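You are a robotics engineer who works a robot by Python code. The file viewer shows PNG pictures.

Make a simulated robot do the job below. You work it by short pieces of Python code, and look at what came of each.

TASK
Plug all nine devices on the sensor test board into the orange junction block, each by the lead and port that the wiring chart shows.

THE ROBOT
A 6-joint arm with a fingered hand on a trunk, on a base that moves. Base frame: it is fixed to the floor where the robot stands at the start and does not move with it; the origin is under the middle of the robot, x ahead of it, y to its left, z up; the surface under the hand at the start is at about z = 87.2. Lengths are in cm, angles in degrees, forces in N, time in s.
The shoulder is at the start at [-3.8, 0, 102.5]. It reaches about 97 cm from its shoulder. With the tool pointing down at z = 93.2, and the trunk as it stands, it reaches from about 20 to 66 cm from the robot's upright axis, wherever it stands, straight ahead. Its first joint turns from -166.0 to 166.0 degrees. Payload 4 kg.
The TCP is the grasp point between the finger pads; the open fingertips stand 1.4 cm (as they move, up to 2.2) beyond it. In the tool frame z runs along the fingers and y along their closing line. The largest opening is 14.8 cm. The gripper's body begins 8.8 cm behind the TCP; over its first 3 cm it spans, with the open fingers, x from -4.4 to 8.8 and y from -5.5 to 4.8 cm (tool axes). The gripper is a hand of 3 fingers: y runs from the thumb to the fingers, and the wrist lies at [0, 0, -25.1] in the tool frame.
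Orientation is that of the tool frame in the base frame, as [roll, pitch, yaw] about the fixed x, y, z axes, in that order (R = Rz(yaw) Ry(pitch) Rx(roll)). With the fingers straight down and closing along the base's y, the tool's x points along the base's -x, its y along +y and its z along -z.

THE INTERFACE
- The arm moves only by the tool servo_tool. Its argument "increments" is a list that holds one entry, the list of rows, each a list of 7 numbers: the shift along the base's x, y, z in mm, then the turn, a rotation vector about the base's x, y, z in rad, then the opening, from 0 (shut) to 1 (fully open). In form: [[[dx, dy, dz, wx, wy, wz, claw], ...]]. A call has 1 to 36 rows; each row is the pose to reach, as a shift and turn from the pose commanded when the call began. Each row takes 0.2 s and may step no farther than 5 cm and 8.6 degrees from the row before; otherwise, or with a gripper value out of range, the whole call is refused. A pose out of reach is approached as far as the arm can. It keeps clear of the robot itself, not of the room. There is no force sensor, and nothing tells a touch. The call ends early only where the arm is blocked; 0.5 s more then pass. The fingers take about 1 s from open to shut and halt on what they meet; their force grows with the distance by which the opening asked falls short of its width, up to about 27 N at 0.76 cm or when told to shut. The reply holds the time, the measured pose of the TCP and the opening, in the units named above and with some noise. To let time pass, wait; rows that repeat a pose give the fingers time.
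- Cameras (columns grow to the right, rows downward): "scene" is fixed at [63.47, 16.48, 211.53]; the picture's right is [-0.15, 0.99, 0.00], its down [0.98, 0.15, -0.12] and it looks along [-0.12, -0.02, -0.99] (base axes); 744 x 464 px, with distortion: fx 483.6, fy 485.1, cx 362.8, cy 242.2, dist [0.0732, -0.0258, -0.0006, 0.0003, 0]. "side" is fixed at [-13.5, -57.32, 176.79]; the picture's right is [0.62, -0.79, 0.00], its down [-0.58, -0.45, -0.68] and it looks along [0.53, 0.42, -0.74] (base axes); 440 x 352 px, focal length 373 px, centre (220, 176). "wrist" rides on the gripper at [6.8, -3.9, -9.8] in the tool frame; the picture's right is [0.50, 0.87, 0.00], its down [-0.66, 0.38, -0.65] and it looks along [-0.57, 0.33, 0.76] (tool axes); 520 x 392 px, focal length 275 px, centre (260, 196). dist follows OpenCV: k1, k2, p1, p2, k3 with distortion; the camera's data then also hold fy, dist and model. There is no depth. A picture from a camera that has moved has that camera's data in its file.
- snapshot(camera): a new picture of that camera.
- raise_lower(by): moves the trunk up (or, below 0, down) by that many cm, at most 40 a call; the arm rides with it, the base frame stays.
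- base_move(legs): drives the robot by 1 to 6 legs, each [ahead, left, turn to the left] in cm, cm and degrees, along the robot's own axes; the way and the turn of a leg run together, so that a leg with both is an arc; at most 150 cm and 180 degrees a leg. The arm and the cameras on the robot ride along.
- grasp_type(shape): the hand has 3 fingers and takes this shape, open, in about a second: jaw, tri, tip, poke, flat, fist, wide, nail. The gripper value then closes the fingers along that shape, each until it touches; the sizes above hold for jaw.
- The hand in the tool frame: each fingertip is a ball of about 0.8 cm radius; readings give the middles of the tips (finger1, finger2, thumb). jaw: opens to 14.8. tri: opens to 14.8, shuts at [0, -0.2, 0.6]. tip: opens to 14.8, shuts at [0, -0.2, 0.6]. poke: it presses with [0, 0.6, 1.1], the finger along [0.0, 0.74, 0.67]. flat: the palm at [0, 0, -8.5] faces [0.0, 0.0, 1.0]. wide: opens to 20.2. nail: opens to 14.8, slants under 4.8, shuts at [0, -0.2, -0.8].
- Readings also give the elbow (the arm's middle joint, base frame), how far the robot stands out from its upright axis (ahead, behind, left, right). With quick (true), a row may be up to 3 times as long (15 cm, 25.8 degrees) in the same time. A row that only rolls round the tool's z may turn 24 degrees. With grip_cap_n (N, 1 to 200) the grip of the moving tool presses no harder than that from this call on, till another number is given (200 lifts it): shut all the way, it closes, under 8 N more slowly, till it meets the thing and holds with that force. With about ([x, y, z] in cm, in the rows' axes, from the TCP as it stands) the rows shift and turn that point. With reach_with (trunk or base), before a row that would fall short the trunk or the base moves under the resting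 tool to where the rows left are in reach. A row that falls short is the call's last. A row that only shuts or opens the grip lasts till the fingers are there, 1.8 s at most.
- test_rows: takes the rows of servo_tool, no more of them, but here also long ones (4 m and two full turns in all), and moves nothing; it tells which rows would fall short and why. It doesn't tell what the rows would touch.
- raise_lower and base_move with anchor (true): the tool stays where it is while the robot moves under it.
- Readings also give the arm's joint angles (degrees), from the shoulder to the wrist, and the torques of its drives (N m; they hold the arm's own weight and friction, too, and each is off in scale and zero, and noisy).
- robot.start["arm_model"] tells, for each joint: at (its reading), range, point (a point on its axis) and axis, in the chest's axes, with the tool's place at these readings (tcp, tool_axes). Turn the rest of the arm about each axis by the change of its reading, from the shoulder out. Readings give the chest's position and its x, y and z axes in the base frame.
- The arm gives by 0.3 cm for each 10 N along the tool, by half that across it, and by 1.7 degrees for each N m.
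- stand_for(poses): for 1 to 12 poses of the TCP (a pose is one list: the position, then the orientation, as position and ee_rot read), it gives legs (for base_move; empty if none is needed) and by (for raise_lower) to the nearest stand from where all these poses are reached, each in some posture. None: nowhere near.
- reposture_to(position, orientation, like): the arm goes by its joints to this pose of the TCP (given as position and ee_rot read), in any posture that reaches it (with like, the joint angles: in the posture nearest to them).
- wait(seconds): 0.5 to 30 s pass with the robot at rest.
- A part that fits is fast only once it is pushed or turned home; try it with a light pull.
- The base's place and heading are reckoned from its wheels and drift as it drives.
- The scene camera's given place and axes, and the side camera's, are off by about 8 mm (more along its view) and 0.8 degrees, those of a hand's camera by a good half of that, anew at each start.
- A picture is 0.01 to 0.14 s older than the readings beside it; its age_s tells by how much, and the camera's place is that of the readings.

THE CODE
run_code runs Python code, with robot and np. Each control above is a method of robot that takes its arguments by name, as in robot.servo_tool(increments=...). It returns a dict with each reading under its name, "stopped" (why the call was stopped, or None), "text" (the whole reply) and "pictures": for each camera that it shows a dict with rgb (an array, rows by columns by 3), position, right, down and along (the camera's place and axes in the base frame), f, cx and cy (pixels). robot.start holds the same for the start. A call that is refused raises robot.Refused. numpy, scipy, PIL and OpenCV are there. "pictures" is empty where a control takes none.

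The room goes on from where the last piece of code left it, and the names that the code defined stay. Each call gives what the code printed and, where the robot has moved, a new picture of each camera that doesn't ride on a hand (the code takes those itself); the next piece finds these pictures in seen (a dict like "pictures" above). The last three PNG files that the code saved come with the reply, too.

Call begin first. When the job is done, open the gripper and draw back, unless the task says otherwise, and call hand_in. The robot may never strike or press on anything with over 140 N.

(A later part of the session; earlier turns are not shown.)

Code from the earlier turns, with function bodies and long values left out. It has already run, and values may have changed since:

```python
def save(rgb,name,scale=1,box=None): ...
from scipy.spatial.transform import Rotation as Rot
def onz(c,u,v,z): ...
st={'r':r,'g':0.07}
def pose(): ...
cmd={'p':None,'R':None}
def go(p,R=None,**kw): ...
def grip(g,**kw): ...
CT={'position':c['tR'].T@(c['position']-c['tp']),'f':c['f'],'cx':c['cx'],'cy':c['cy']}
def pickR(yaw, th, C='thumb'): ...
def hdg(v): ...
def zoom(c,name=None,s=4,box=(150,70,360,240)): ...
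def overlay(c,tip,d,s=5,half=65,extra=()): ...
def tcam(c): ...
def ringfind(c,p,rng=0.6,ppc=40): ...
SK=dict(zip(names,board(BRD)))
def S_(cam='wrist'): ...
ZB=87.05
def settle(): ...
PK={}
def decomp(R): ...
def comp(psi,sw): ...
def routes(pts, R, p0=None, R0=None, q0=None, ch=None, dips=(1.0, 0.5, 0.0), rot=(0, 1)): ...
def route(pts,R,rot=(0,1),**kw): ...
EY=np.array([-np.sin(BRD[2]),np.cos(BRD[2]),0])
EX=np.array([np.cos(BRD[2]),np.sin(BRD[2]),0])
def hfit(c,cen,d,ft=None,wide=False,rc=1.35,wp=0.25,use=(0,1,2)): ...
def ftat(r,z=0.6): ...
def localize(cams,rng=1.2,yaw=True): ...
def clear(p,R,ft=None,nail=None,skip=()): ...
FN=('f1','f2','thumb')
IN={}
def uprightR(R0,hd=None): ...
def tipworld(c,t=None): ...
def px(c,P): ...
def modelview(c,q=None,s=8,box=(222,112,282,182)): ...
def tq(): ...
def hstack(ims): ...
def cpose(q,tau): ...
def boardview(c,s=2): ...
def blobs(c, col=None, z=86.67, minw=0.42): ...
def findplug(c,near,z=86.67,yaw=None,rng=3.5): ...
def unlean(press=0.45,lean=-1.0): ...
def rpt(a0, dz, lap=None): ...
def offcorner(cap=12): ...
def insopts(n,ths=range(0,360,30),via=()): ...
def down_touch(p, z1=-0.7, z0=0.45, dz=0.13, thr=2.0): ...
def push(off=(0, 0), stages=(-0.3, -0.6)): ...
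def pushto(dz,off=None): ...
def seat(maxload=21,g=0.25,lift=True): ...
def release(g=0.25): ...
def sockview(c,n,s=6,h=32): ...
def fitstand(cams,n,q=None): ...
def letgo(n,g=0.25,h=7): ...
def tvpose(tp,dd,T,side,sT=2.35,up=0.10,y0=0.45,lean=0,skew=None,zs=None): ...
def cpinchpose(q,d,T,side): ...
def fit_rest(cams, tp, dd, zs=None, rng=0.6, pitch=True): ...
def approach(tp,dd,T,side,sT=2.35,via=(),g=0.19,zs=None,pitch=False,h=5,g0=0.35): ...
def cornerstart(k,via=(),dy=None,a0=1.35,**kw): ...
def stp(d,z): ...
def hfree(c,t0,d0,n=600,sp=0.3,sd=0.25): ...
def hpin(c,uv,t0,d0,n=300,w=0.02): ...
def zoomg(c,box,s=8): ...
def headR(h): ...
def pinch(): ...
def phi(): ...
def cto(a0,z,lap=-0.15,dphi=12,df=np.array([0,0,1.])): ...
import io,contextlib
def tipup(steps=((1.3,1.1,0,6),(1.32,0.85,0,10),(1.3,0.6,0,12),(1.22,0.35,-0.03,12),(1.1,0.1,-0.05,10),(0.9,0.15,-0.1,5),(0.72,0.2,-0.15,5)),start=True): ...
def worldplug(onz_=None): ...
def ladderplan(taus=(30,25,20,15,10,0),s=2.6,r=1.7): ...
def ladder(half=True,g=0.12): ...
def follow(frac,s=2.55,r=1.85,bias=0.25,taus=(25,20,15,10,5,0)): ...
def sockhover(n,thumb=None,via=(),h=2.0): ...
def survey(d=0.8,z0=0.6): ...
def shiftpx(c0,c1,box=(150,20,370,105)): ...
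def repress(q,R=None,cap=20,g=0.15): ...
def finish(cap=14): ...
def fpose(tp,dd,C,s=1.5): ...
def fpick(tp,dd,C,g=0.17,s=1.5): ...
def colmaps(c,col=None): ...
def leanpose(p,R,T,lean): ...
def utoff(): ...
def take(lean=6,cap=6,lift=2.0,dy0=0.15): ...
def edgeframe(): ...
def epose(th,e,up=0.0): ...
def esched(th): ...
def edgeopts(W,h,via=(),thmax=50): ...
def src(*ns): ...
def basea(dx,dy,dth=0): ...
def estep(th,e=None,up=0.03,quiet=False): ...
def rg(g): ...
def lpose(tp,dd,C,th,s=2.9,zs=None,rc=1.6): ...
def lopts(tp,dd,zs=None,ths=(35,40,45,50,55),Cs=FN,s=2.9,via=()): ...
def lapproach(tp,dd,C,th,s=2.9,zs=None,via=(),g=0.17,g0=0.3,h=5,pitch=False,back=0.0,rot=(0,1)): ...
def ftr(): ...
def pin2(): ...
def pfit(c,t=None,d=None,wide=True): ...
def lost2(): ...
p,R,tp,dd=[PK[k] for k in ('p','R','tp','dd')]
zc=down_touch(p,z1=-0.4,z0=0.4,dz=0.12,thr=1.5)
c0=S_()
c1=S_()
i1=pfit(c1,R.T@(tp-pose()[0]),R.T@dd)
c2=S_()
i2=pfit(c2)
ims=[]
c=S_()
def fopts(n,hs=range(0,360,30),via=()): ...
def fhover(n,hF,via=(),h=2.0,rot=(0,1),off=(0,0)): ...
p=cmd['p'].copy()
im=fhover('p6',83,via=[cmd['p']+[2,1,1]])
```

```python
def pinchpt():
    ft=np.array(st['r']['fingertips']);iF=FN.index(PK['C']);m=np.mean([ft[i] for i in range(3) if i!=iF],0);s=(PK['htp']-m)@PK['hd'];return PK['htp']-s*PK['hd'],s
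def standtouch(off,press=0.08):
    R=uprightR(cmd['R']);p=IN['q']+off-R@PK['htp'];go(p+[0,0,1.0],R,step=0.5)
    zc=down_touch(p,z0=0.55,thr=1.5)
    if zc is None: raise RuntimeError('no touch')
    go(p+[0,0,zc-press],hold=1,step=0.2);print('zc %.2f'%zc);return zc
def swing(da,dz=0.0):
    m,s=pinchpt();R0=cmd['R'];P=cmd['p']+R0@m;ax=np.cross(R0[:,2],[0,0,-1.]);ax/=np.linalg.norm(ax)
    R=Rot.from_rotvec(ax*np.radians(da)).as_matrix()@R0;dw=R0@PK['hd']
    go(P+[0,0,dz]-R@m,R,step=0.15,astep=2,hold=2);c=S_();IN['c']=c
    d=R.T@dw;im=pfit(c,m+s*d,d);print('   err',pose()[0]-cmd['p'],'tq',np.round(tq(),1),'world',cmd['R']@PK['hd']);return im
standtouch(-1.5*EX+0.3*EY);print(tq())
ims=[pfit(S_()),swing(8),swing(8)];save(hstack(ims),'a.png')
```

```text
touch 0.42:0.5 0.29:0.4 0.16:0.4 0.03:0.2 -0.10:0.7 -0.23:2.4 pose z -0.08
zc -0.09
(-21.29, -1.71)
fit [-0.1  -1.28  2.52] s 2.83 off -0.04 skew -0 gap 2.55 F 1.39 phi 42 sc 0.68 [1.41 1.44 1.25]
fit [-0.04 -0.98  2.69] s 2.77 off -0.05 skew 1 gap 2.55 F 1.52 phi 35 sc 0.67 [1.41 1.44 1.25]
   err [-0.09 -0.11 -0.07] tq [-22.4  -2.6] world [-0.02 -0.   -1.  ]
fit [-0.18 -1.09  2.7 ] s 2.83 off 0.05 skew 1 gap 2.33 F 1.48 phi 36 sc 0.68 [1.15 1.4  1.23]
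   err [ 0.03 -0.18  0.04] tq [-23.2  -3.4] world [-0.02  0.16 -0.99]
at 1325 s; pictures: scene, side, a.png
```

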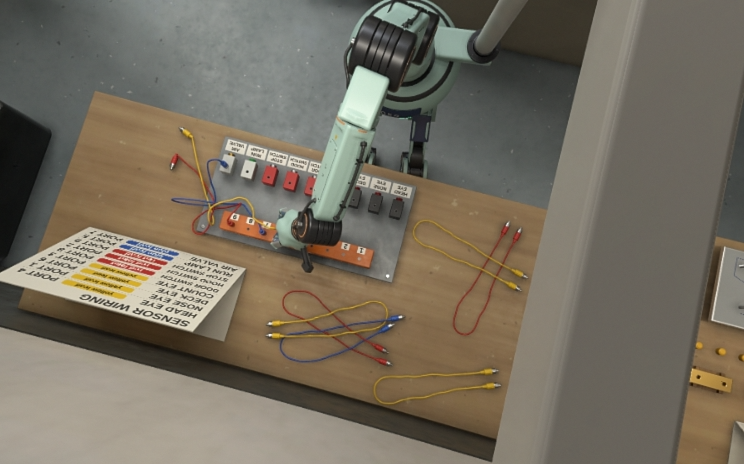

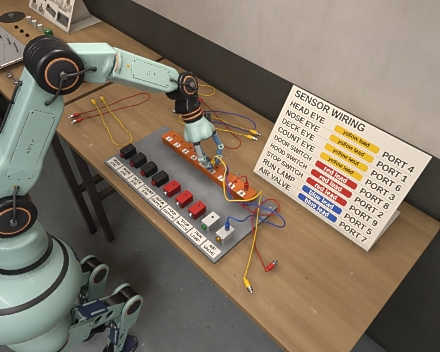

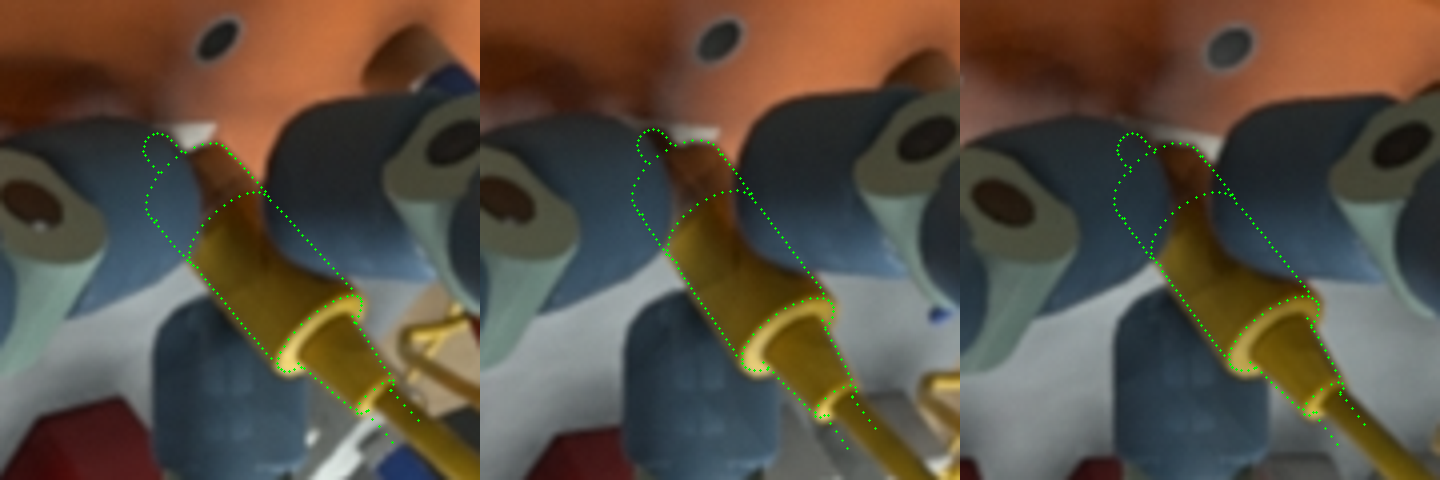

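```python
tp,dd=PK['tp'],PK['dd'];R=PK['R']
k=tcam(c1)
def toolpose(c):
    Rc_=np.array([c['right'],c['down'],c['along']]).T;Rk=np.array([CT['right'],CT['down'],CT['along']]).T;R=Rc_@Rk.T;return np.array(c['position'])-R@CT['position'],R
for cc in (c0,c1):
    pp,RR=toolpose(cc);print(pp-PK['p'],RR.T@(tp-pp),RR.T@dd)
t0,d0,s0=fit_rest([c0],tp,dd,ZB,0.4,False);print(t0,hdg(d0),s0)
t1,d1,s1=fit_rest([c1],tp,dd,ZB,0.4,False);print(t1,hdg(d1),s1)
pp,RR=toolpose(c1);sv=dict(PK);PK.update(htp=RR.T@(t1-pp),hd=RR.T@d1);ft=np.array([[1.33,0.57,0.4],[-1.27,0.6,0.44],[-0.01,-1.25,0.41]])
v=ft-PK['htp'];s=-(v@PK['hd']);print('dist',np.linalg.norm(v+s[:,None]*PK['hd'],axis=1),'s',s,'heights',(pp+ft@RR.T)[:,2]-ZB);PK.update(sv)
save(hstack([overlay(c0,t0,d0,s=5,half=55),overlay(c1,t0,d0,s=5,half=55),overlay(c1,t1,d1,s=5,half=55)]),'a.png');print(st['r']['fingertips'])
```

```text
[-0.09 -0.04  0.12] [ 0.08 -1.24  2.8 ] [ 0.   -0.74  0.67]
[-0.16 -0.16 -0.  ] [ 0.23 -1.33  2.71] [ 0.   -0.74  0.67]
[37.82 -2.65 87.7 ] 148.53224331428726 0.772242481916138
[37.56 -2.83 87.7 ] 147.68845454608424 0.698303553384806
dist [1.76 0.98 1.68] s [3.06 3.19 1.77] heights [1.1  1.05 2.31]
[[1.07, 0.43, 0.39], [-1.25, 0.64, 0.39], [-0.09, -1.23, 0.39]]
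at 1325 s; pictures: a.png
```

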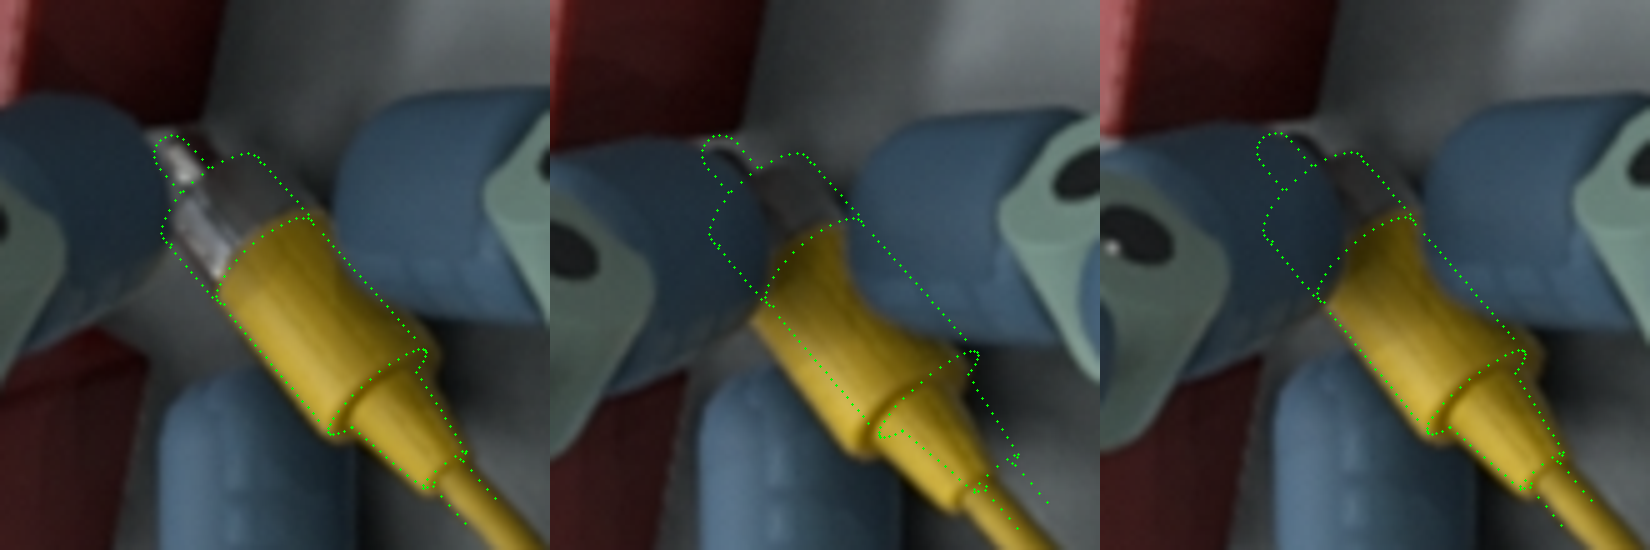

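```python
from PIL import Image, ImageDraw
def ballview(c,s=8,box=(205,100,315,220),ft=None,plug=True):
    ft=np.array(st['r']['fingertips']) if ft is None else ft
    im=Image.fromarray(c['rgb']).crop(box).resize(((box[2]-box[0])*s,(box[3]-box[1])*s),Image.BICUBIC)
    im=Image.fromarray((255*(np.asarray(im)/255.)**0.7).astype(np.uint8));d=ImageDraw.Draw(im)
    for f_ in ft:
        v=f_-CT['position'];v/=np.linalg.norm(v);a=np.cross(v,[0,0,1.]);a/=np.linalg.norm(a);b=np.cross(v,a)
        for t in np.linspace(0,6.28,40):
            u=px(CT,f_+0.8*(a*np.cos(t)+b*np.sin(t)));x,y=(u[0]+.5-box[0])*s,(u[1]+.5-box[1])*s;d.ellipse([x-1,y-1,x+1,y+1],fill=(255,0,0))
    return im
c=S_()
save(hstack([ballview(c1,ft=np.array([[1.33,0.57,0.4],[-1.27,0.6,0.44],[-0.01,-1.25,0.41]])),ballview(c)]),'a.png');print(st['r']['fingertips'])
```

```text
[[1.07, 0.43, 0.39], [-1.25, 0.64, 0.39], [-0.09, -1.23, 0.39]]
at 1325 s; pictures: a.png
```

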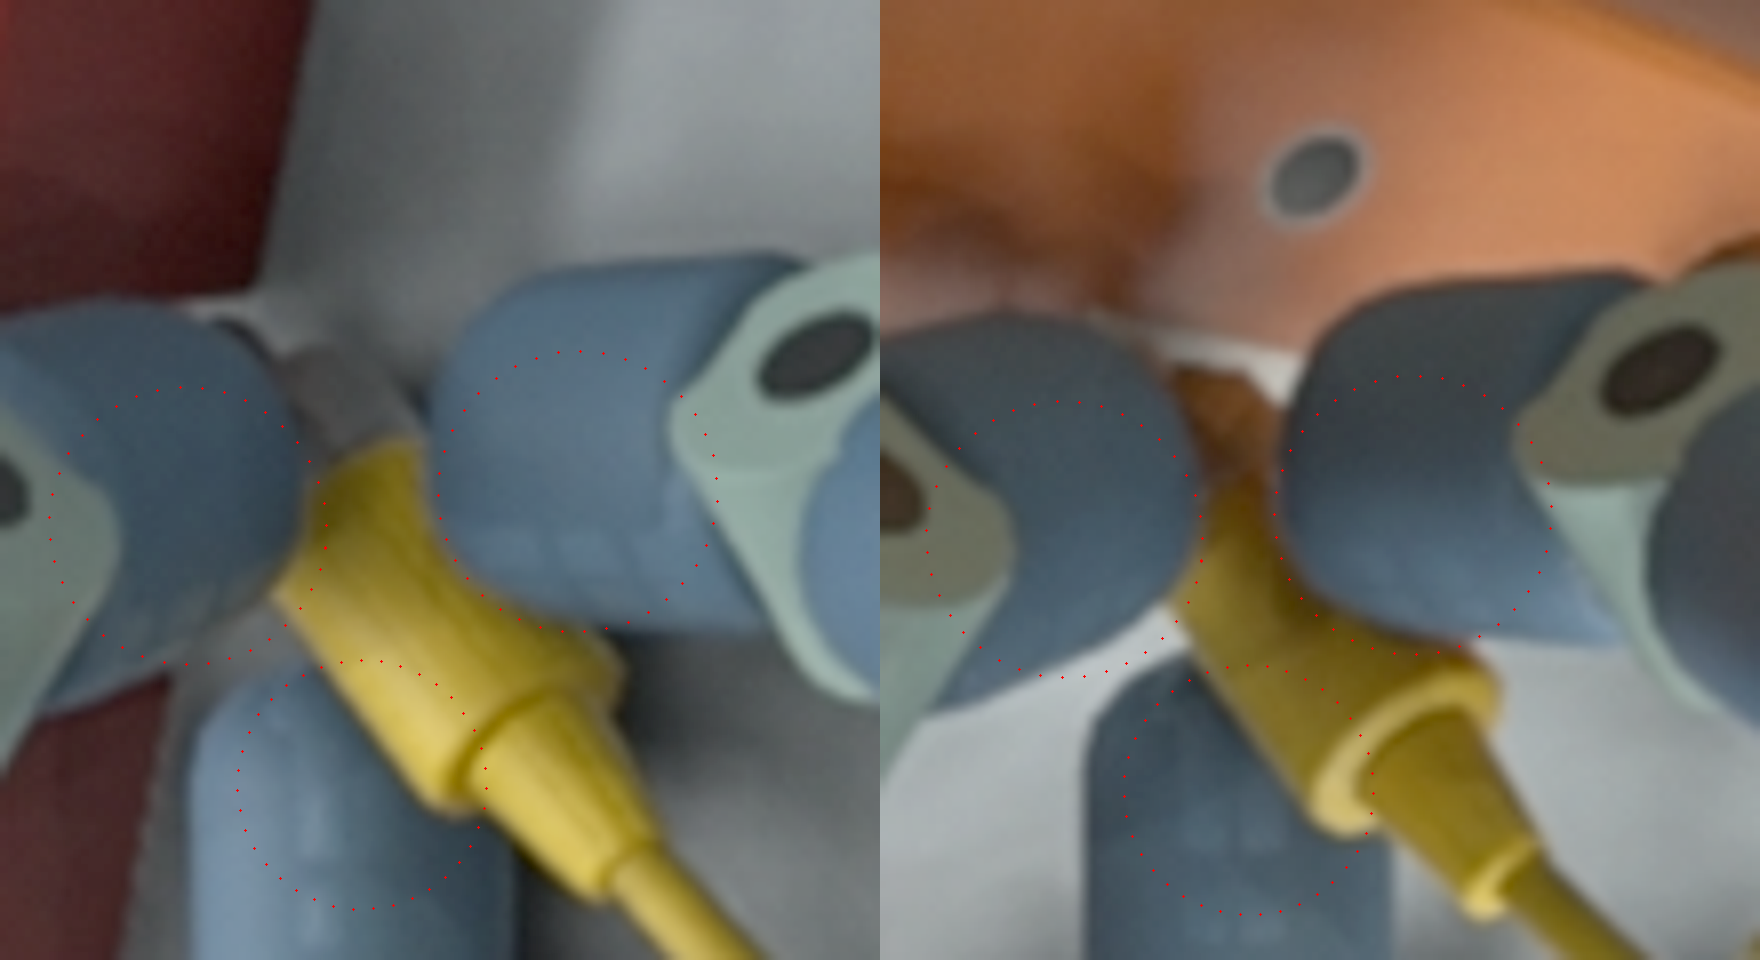

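```python
def fsurvey(d=1.3,z0=0.6):
    R=IN['R'];q=IN['q'];cam=R@(CT['position']-PK['htp']);u=-cam[:2]/np.linalg.norm(cam[:2]);IN['u']=u
    p=q+[*(u*d),0]-R@PK['htp'];go(p+[0,0,0.9],R,step=0.4,astep=3)
    zc=down_touch(p,z0=z0,thr=1.5)
    if zc is None: raise RuntimeError('no touch')
    c=S_();i1=pfit(c);uv=px(CT,PK['htp']-0.2*PK['hd']);t=onz(c,uv[0],uv[1],q[2]+0.2);qq,s=ringfind(c,q,0.5)
    print('zc %.2f'%zc,'tip-q',(t-qq)[:2],'expected',u*d,'ring %.2f'%s,(qq-q)[:2],'tip z by fit %.2f'%(tipworld(c)[2]-q[2]))
    IN.update(p0=cmd['p']+[*(qq-t)[:2],0],qs=qq,c=c,s=s);IN['p0'][2]=p[2]+zc
    go(cmd['p']+[0,0,0.5],step=0.25)
    return hstack([i1,modelview(c,qq,s=6,box=(200,95,290,175))])
go(cmd['p']+[0,0,0.6],step=0.2);IN['R']=uprightR(cmd['R'])
im=fsurvey();save(im,'a.png')
```

```text
touch 0.47:0.1 0.34:0.6 0.21:0.4 0.08:-0.1 -0.05:1.3 -0.18:2.0 pose z -0.02
fit [-0.08 -1.12  2.51] s 2.70 off -0.06 skew 2 gap 2.41 F 1.36 phi 37 sc 0.60 [1.23 1.4  1.23]
zc -0.06 tip-q [-0.93 -0.95] expected [-0.86 -0.98] ring 1.38 [0.14 0.13] tip z by fit -0.02
at 1332 s; pictures: scene, side, a.png
```

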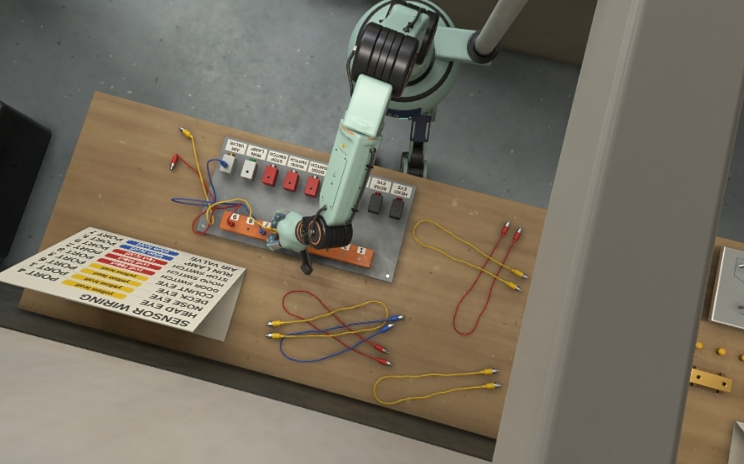

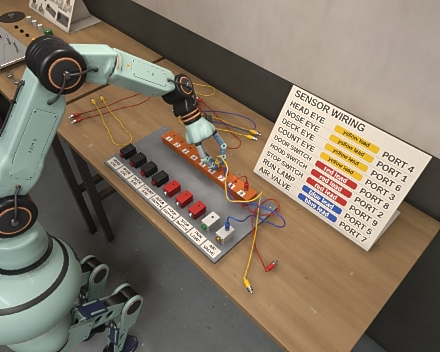

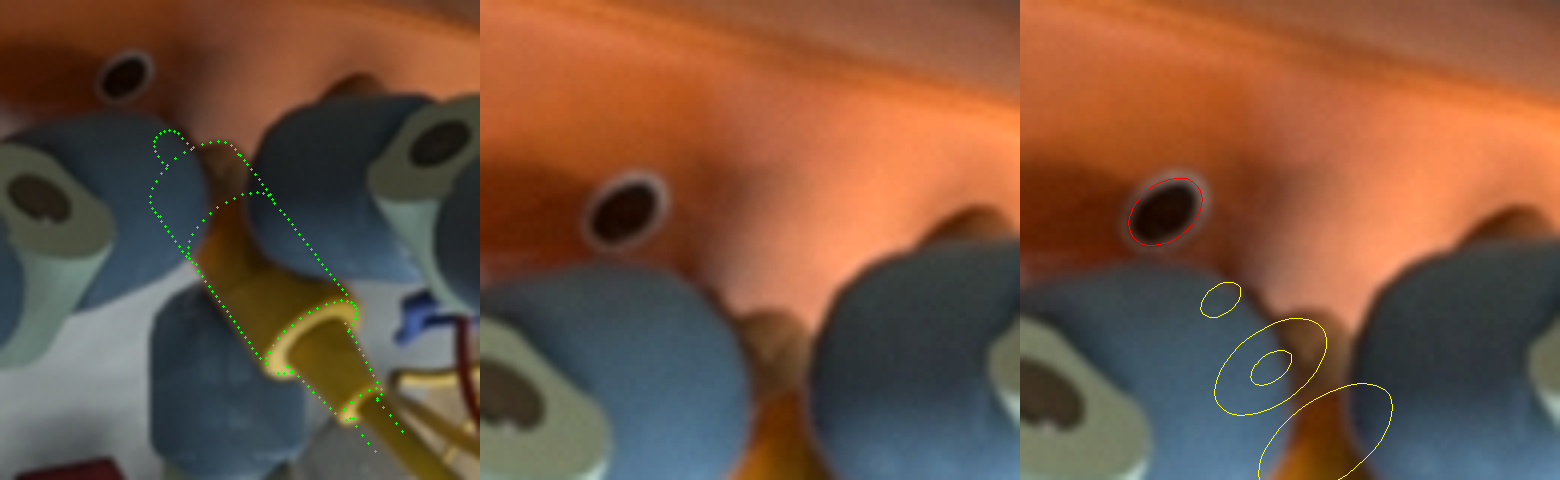

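```python
d,ld=push(stages=(-0.2,-0.4));c=S_();im=pfit(c)
save(hstack([im,modelview(c,IN['qs'],s=6,box=(200,95,290,175))]),'a.png')
```

```text
dz -0.20 depth 0.19 load 2.8 by load 0.12 [-0.1  -0.13]
dz -0.40 depth 0.35 load 4.1 by load 0.28 [-0.15 -0.  ]
fit [-0.01 -1.09  2.37] s 2.60 off -0.03 skew 4 gap 2.35 F 1.36 phi 39 sc 0.62 [1.23 1.38 1.23]
at 1336 s; pictures: scene, side, a.png
```

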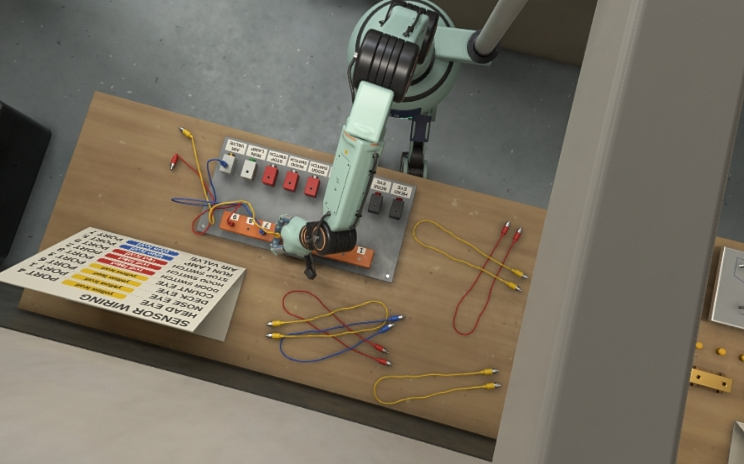

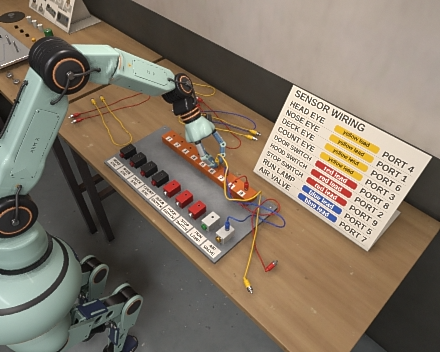

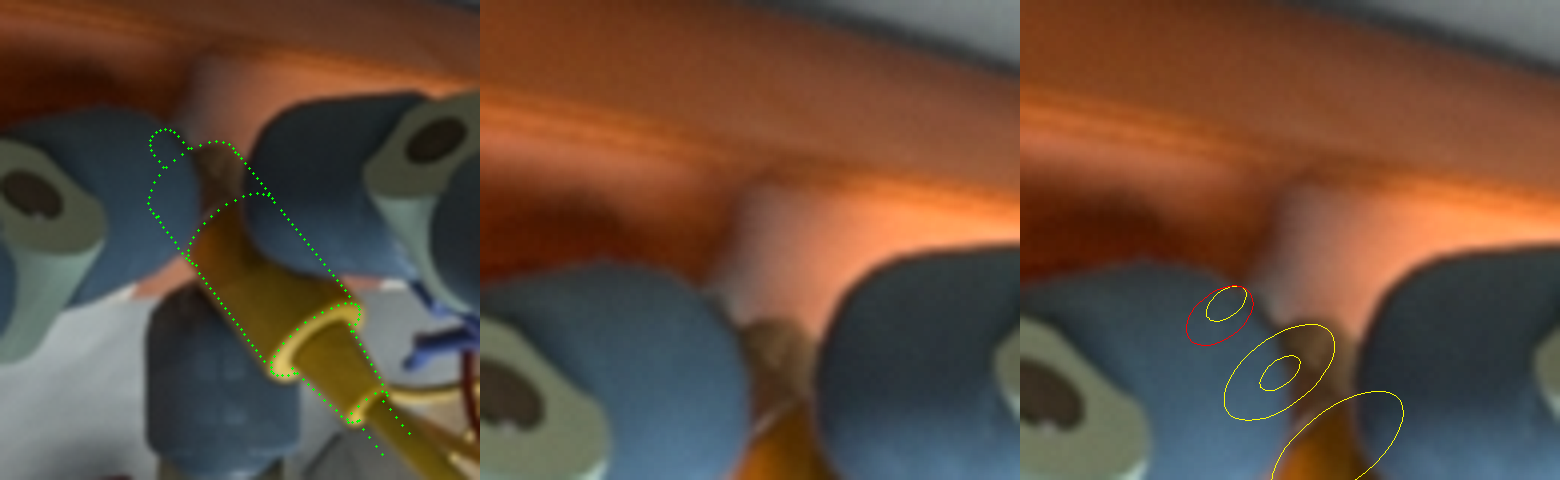

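```python
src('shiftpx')
def slip(c0,c1,box=(255,150,300,205)):
    import cv2
    f=lambda c:(colmaps(c)[0] if False else c['rgb'].astype(np.float32))
    a=f(c0);b=f(c1);sat=lambda x:(x.max(2)-x.min(2))/(x.max(2)+20)
    a=cv2.GaussianBlur(sat(a),(0,0),0.8);b=cv2.GaussianBlur(sat(b),(0,0),0.8);T=a[box[1]:box[3],box[0]:box[2]]
    r=cv2.matchTemplate(b[box[1]-10:box[3]+10,box[0]-10:box[2]+10],T,cv2.TM_CCOEFF_NORMED);r=cv2.resize(r,None,fx=5,fy=5,interpolation=cv2.INTER_CUBIC);j,i=np.unravel_index(r.argmax(),r.shape)
    return np.round([(i-2)/5-10,(j-2)/5-10],1)
print(slip(IN['c'],c));ims=[]
for dz in (-0.6,-0.8):
    pushto(dz);c=S_();ims.append(pfit(c));print(slip(IN['c'],c))
save(hstack(ims),'a.png')
```

```text
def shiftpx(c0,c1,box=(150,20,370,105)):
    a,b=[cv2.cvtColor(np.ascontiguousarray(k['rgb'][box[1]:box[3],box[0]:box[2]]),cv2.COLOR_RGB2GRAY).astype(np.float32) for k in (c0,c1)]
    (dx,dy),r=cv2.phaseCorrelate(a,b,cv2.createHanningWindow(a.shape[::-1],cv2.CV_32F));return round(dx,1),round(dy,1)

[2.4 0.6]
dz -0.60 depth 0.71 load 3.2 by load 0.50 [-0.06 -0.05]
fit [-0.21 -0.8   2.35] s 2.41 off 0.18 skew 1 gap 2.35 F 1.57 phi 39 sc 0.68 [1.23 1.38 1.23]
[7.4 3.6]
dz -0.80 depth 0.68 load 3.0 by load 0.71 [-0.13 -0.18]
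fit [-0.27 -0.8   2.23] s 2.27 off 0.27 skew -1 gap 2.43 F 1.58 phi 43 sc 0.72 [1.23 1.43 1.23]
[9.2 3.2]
at 1339 s; pictures: scene, side, a.png
```

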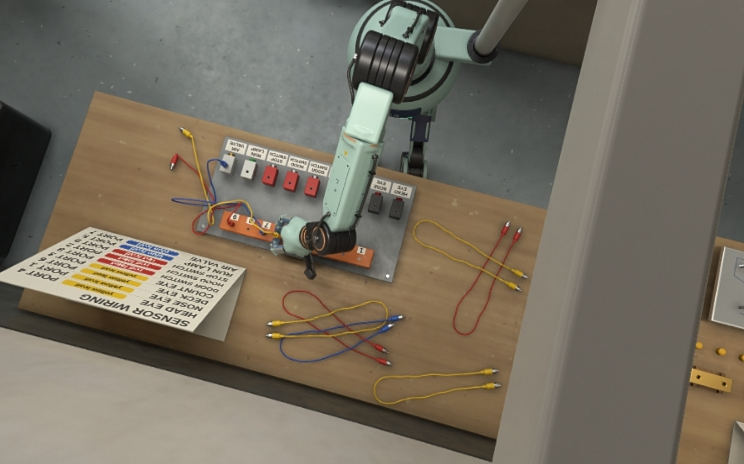

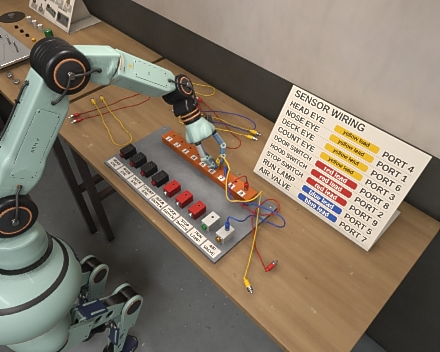

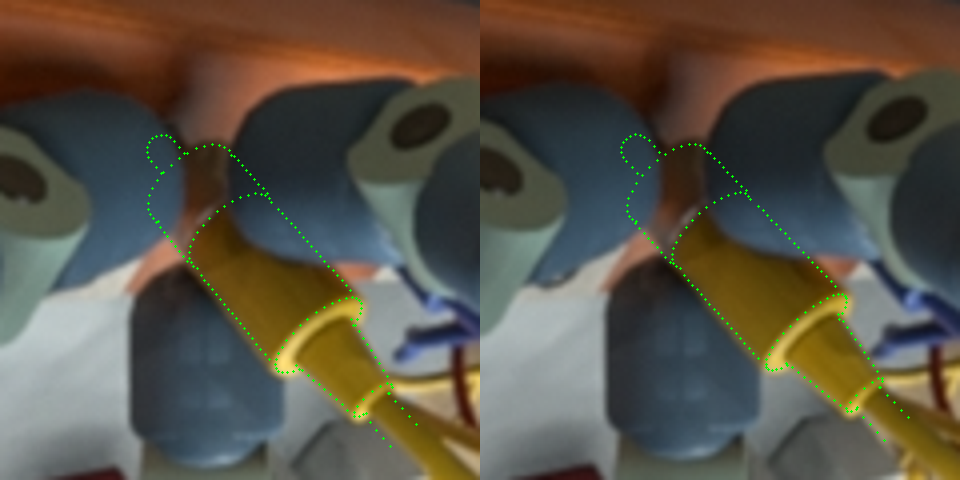

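```python
pushto(-0.7);cA=S_();ims=[]
for cap in (8,12):
    grip(0,grip_cap_n=cap);c=S_();ims.append(pfit(c));print(slip(cA,c),st['r']['fingertips'],st['r']['grip_width'],np.array(tq())-IN['t0'])
    if PK['hs']<0.45: break
save(hstack(ims+[ballview(c,s=4)]),'a.png')
```

```text
dz -0.70 depth 0.65 load 1.1 by load 0.67 [-0.14 -0.18]
fit [-0.1  -0.78  2.3 ] s 2.18 off 0.31 skew -1 gap 2.21 F 1.43 phi 40 sc 0.70 [1.12 1.22 0.99]
[-1.6 -0.4] [[1.07, 0.33, 0.41], [-1.14, 0.44, 0.46], [0.01, -0.99, 0.34]] 1.68 [1.64 0.76]
fit [-0.06 -0.81  2.3 ] s 2.25 off 0.31 skew -3 gap 2.22 F 1.43 phi 41 sc 0.65 [1.16 1.22 0.87]
[-1.6  0.8] [[1.08, 0.41, 0.32], [-1.14, 0.44, 0.46], [0.0, -0.87, 0.18]] 1.61 [0.91 0.2 ]
at 1342 s; pictures: scene, side, a.png
```

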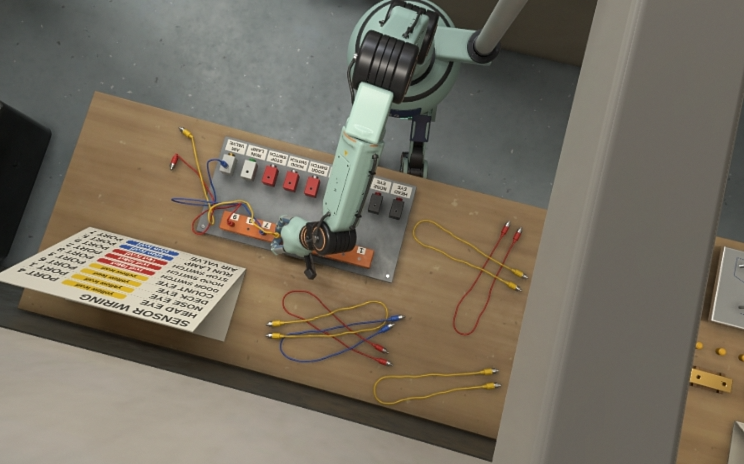

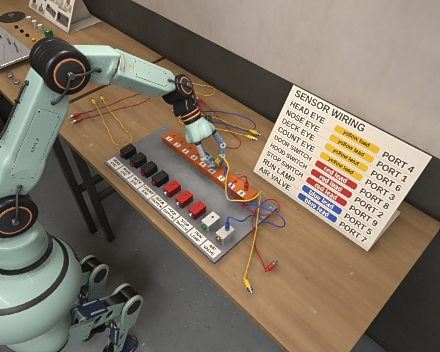

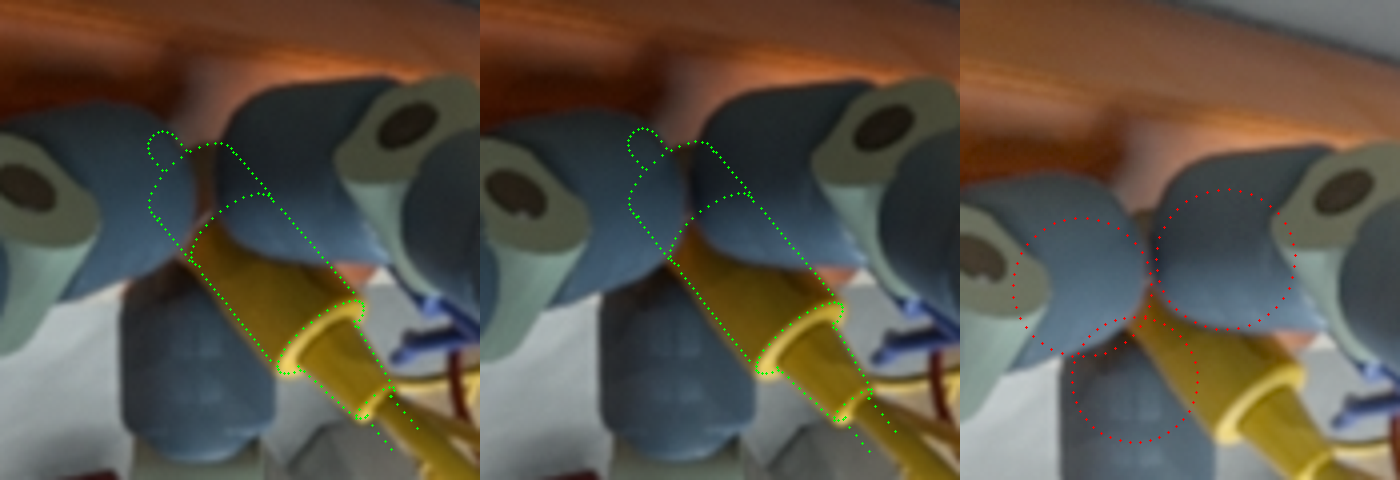

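```python
cA=S_();ims=[]
for dz in (-0.95,-1.15,-1.35):
    d,ld=pushto(dz);c=S_();ims.append(pfit(c));sl=slip(cA,c);print(sl,clear(pose()[0],cmd['R']))
    if np.linalg.norm(sl)>5 or ld>16: break
save(hstack(ims+[ballview(c,s=4)]),'a.png')
```

```text
dz -0.95 depth 0.76 load 6.4 by load 0.76 [-0.19 -0.09]
fit [-0.04 -0.84  2.19] s 2.18 off 0.26 skew -3 gap 2.22 F 1.36 phi 42 sc 0.66 [1.16 1.22 0.87]
[0.6 0.6] (0.55, 'block', 14)
dz -1.15 depth 0.91 load 7.9 by load 0.91 [ 0.07 -0.26]
fit [-0.09 -0.76  2.21] s 2.28 off 0.21 skew -2 gap 2.11 F 1.32 phi 41 sc 0.70 [1.13 1.27 0.77]
[1.4 1.4] (0.45, 'block', 14)
dz -1.35 depth 1.01 load 9.9 by load 1.05 [-0.05 -0.13]
fit [ 0.   -0.8   2.11] s 2.23 off 0.16 skew -1 gap 2.11 F 1.25 phi 42 sc 0.67 [1.13 1.27 0.77]
[1.6 1.4] (0.35, 'block', 14)
at 1345 s; pictures: scene, side, a.png
```

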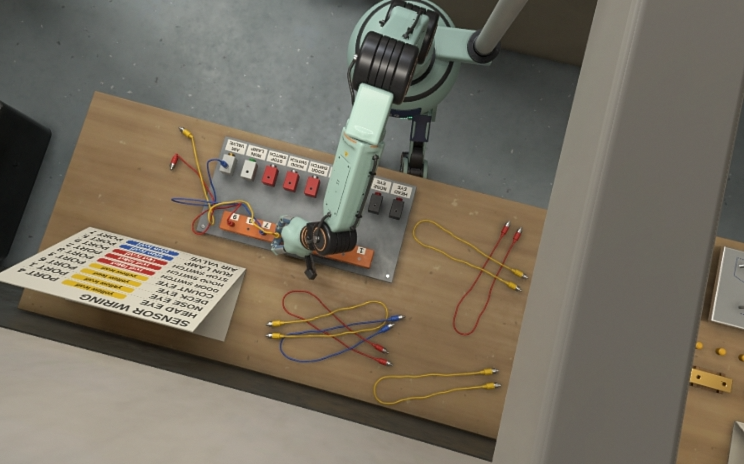

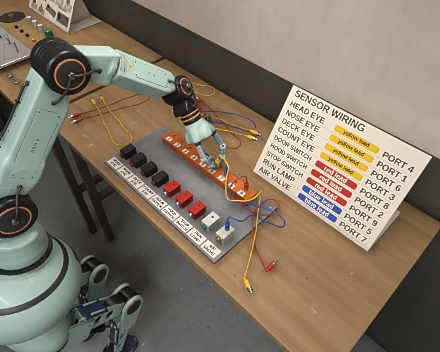

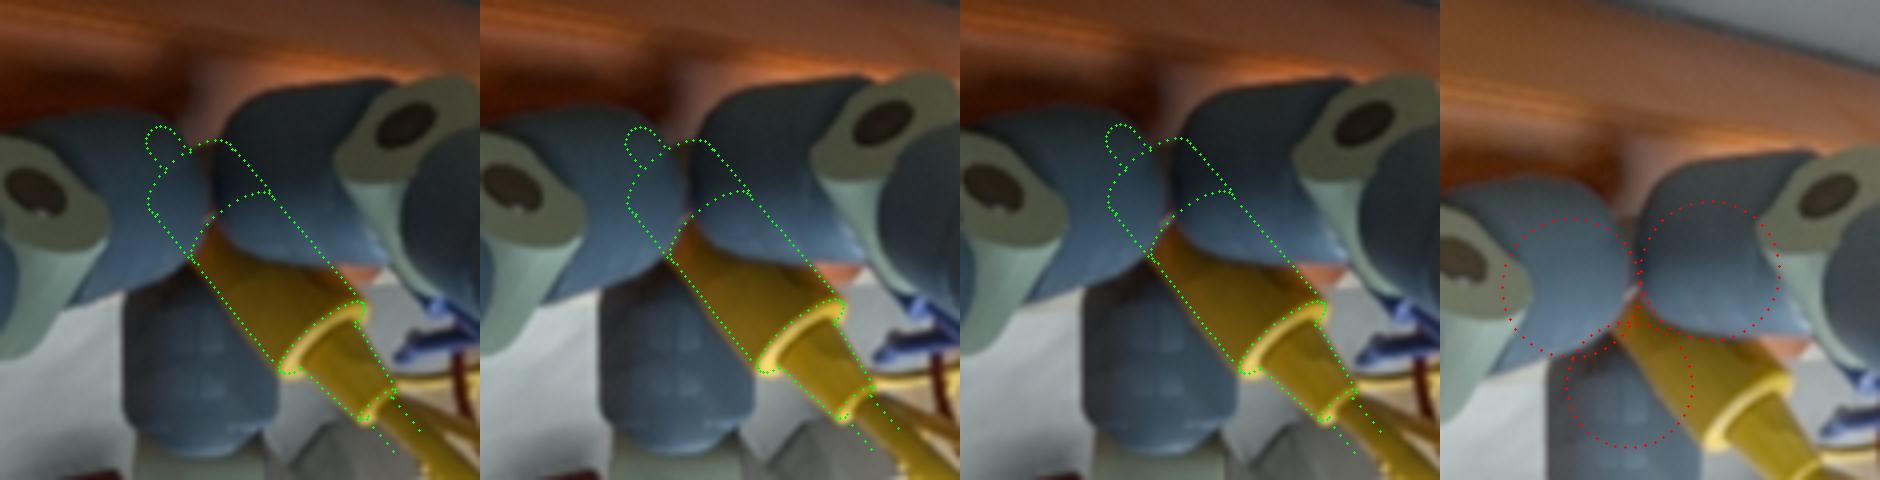

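```python
ims=[]
for dz in (-1.55,-1.75):
    d,ld=pushto(dz);c=S_();ims.append(pfit(c));sl=slip(cA,c);print(sl,clear(pose()[0],cmd['R']),'tip',tipworld(c)-IN['qs'])
    if np.linalg.norm(sl)>6 or ld>17: break
save(hstack(ims+[ballview(c,s=4)]),'a.png')
```

```text
dz -1.55 depth 1.10 load 13.3 by load 1.15 [-0.03  0.03]
fit [-0.01 -0.64  2.19] s 2.17 off 0.22 skew 1 gap 1.97 F 1.40 phi 41 sc 0.66 [1.05 1.26 0.77]
[3.2 2.4] (0.26, 'block', 14) tip [-0.04 -0.1  -0.44]
dz -1.75 depth 1.43 load 9.2 by load 1.47 [0.03 0.01]
fit [-0.36 -0.3   2.11] s 1.88 off 0.54 skew -3 gap 2.18 F 1.54 phi 38 sc 0.75 [1.03 1.3  0.67]
[4.4 2.4] (0.07, 'block', 14) tip [-0.47 -0.22 -0.46]
at 1347 s; pictures: scene, side, a.png
```

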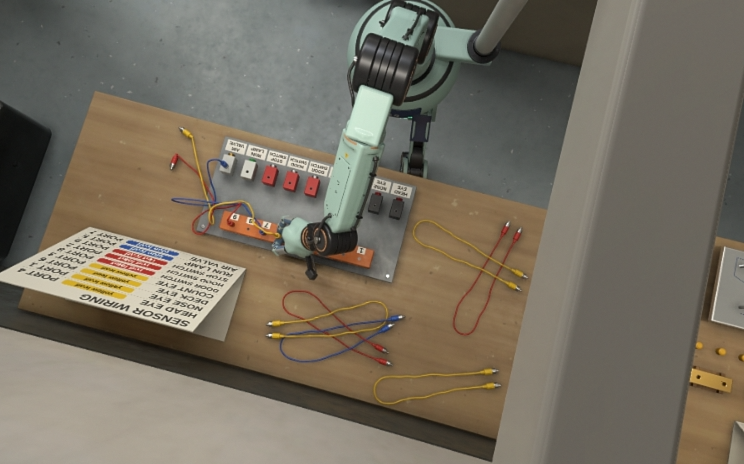

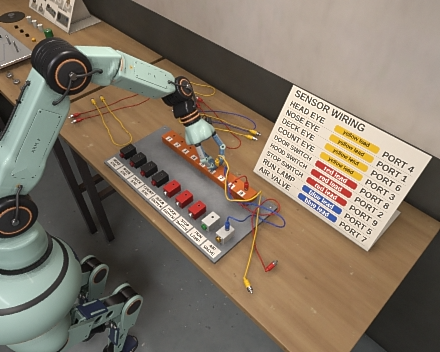

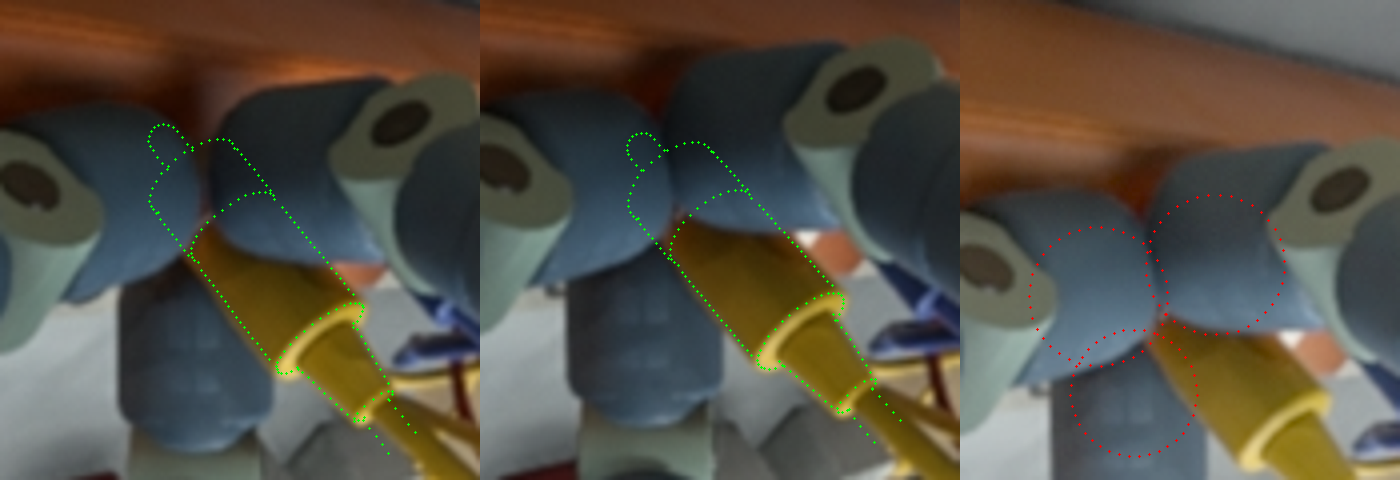

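```python
go(cmd['p']+[0,0,0.3],step=0.2);grip(0.22);go(cmd['p']+[0,0,0.8],step=0.3,hold=1);c=S_()
t,d=fitstand([c],'p6',IN['qs'])
save(hstack([overlay(c,t,d,s=5,half=60),boardview(c,2)]),'a.png')
```

```text
p6 stand fit [-0.12 -0.06  0.39 -0.03  0.17] 0.65
at 1351 s; pictures: scene, side, a.png
```

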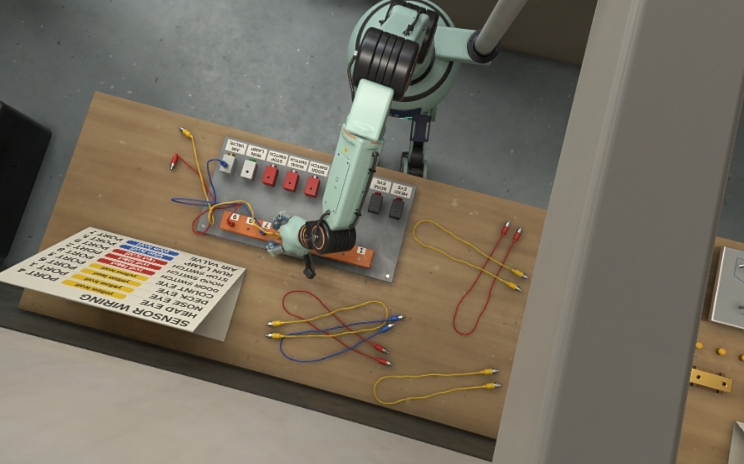

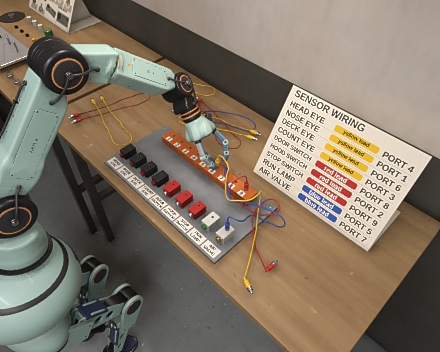

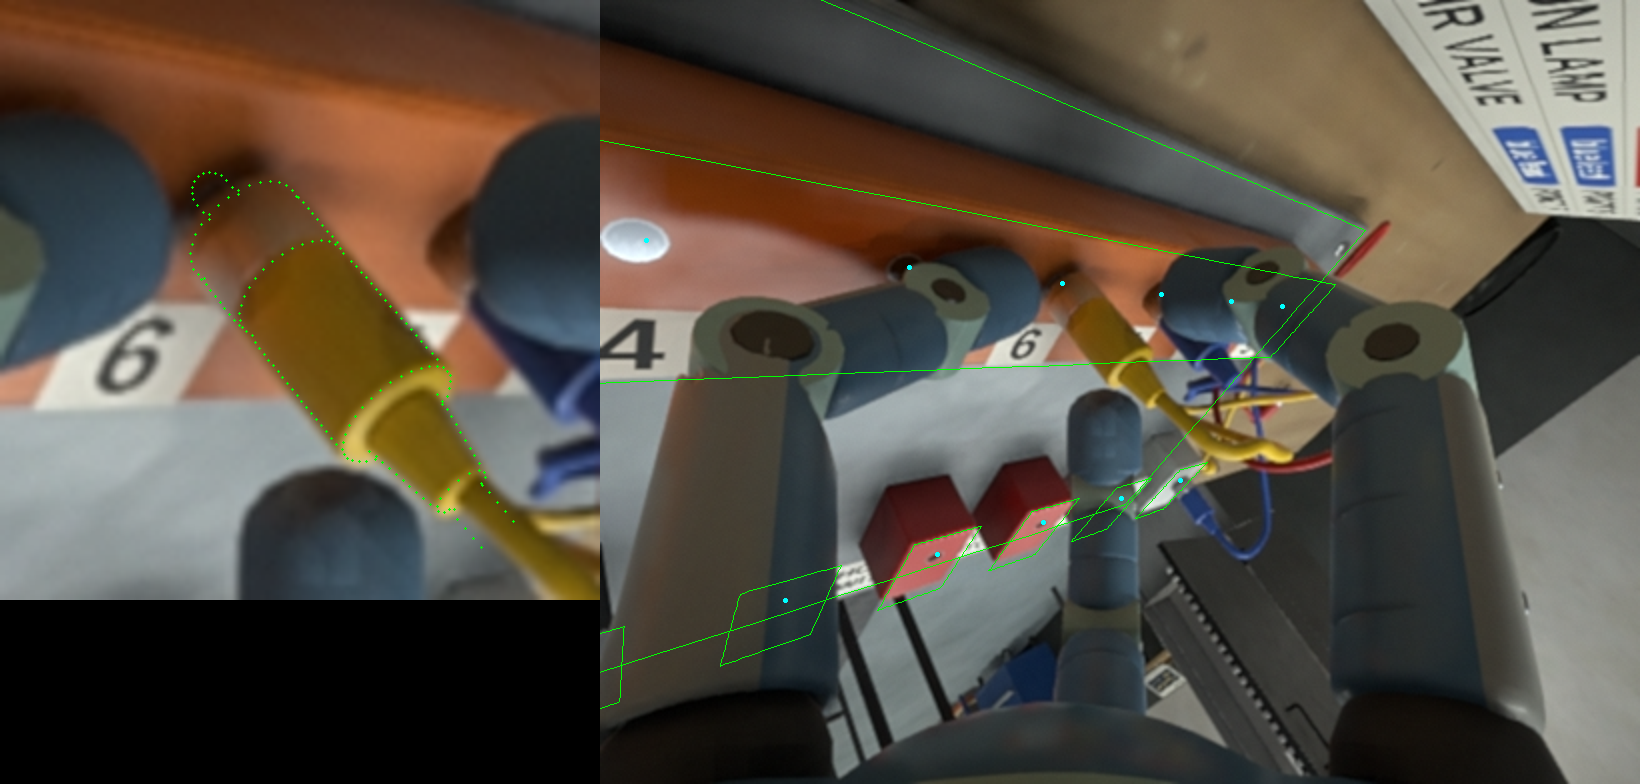

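```python
def home(n,q,depth=0.45,g=0.22,cap=16,R=None):
    R=comp(decomp(cmd['R'])[0],np.zeros(3)) if R is None else R
    p=np.array([q[0],q[1],90.09+2.45+0.88-depth])-R@[0,-0.05,0]
    print(clear(p,R,ftat(rg(g))),clear(p-[0,0,0.6],R,ftat(1.4)))
    go(p,R,g=g,step=0.3,astep=4,hold=1);c=S_();t,d=fitstand([c],n,q);dq=(t-q)[:2]
    if np.linalg.norm(dq)<0.4: p[:2]+=0.7*dq;go(p,R,hold=1)
    grip(0,grip_cap_n=4);grip(0,grip_cap_n=cap);settle();z0=pose()[0][2];t0=np.array(tq());c0=S_();out=[]
    for dz in (-0.4,-0.7,-1.0,-1.25):
        go(p+[0,0,dz],R,step=0.2,hold=2);t=np.array(tq())-t0;ld=t[0]+2*t[1];c=S_();out.append('%.2f: %.2f %.0fN'%(dz,pose()[0][2]-z0,ld))
        if ld>21: break
    print(' | '.join(out),ftr());dep=z0-pose()[0][2];go(p-[0,0,dep],R,step=0.2,hold=1)
    im=repress(np.r_[p[:2]+(R@[0,-0.05,0])[:2],0],R)
    return hstack([zoom(c0,s=4,box=(215,105,285,215)),zoom(c,s=4,box=(215,105,285,215)),im])
im=home('p6',np.r_[t[:2],90.09]);save(im,'a.png')
```

```text
(1.48, 'block', 7) (0.88, 'block', 0)
p6 stand fit [ 0.08 -0.02  0.49  0.11  0.33] 0.61
-0.40: -0.10 14N | -0.70: -0.13 21N [1.42 1.04 1.01]
-0.40: -0.01 11N (1.0, 1.3) | -0.80: -0.23 16N (0.6, 1.5) | 0.00: -0.13 -8N (0.4, 1.5) | 0.20: 0.03 -13N (-0.3, 0.7) | -0.65: -0.17 10N (8.5, 7.7) | 0.00: -0.18 -9N (-0.8, 0.3) [ 1.03  0.65  0.63 -1.02  0.57  0.62 -0.06 -1.08  0.47]
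at 1372 s; pictures: scene, side, a.png
```

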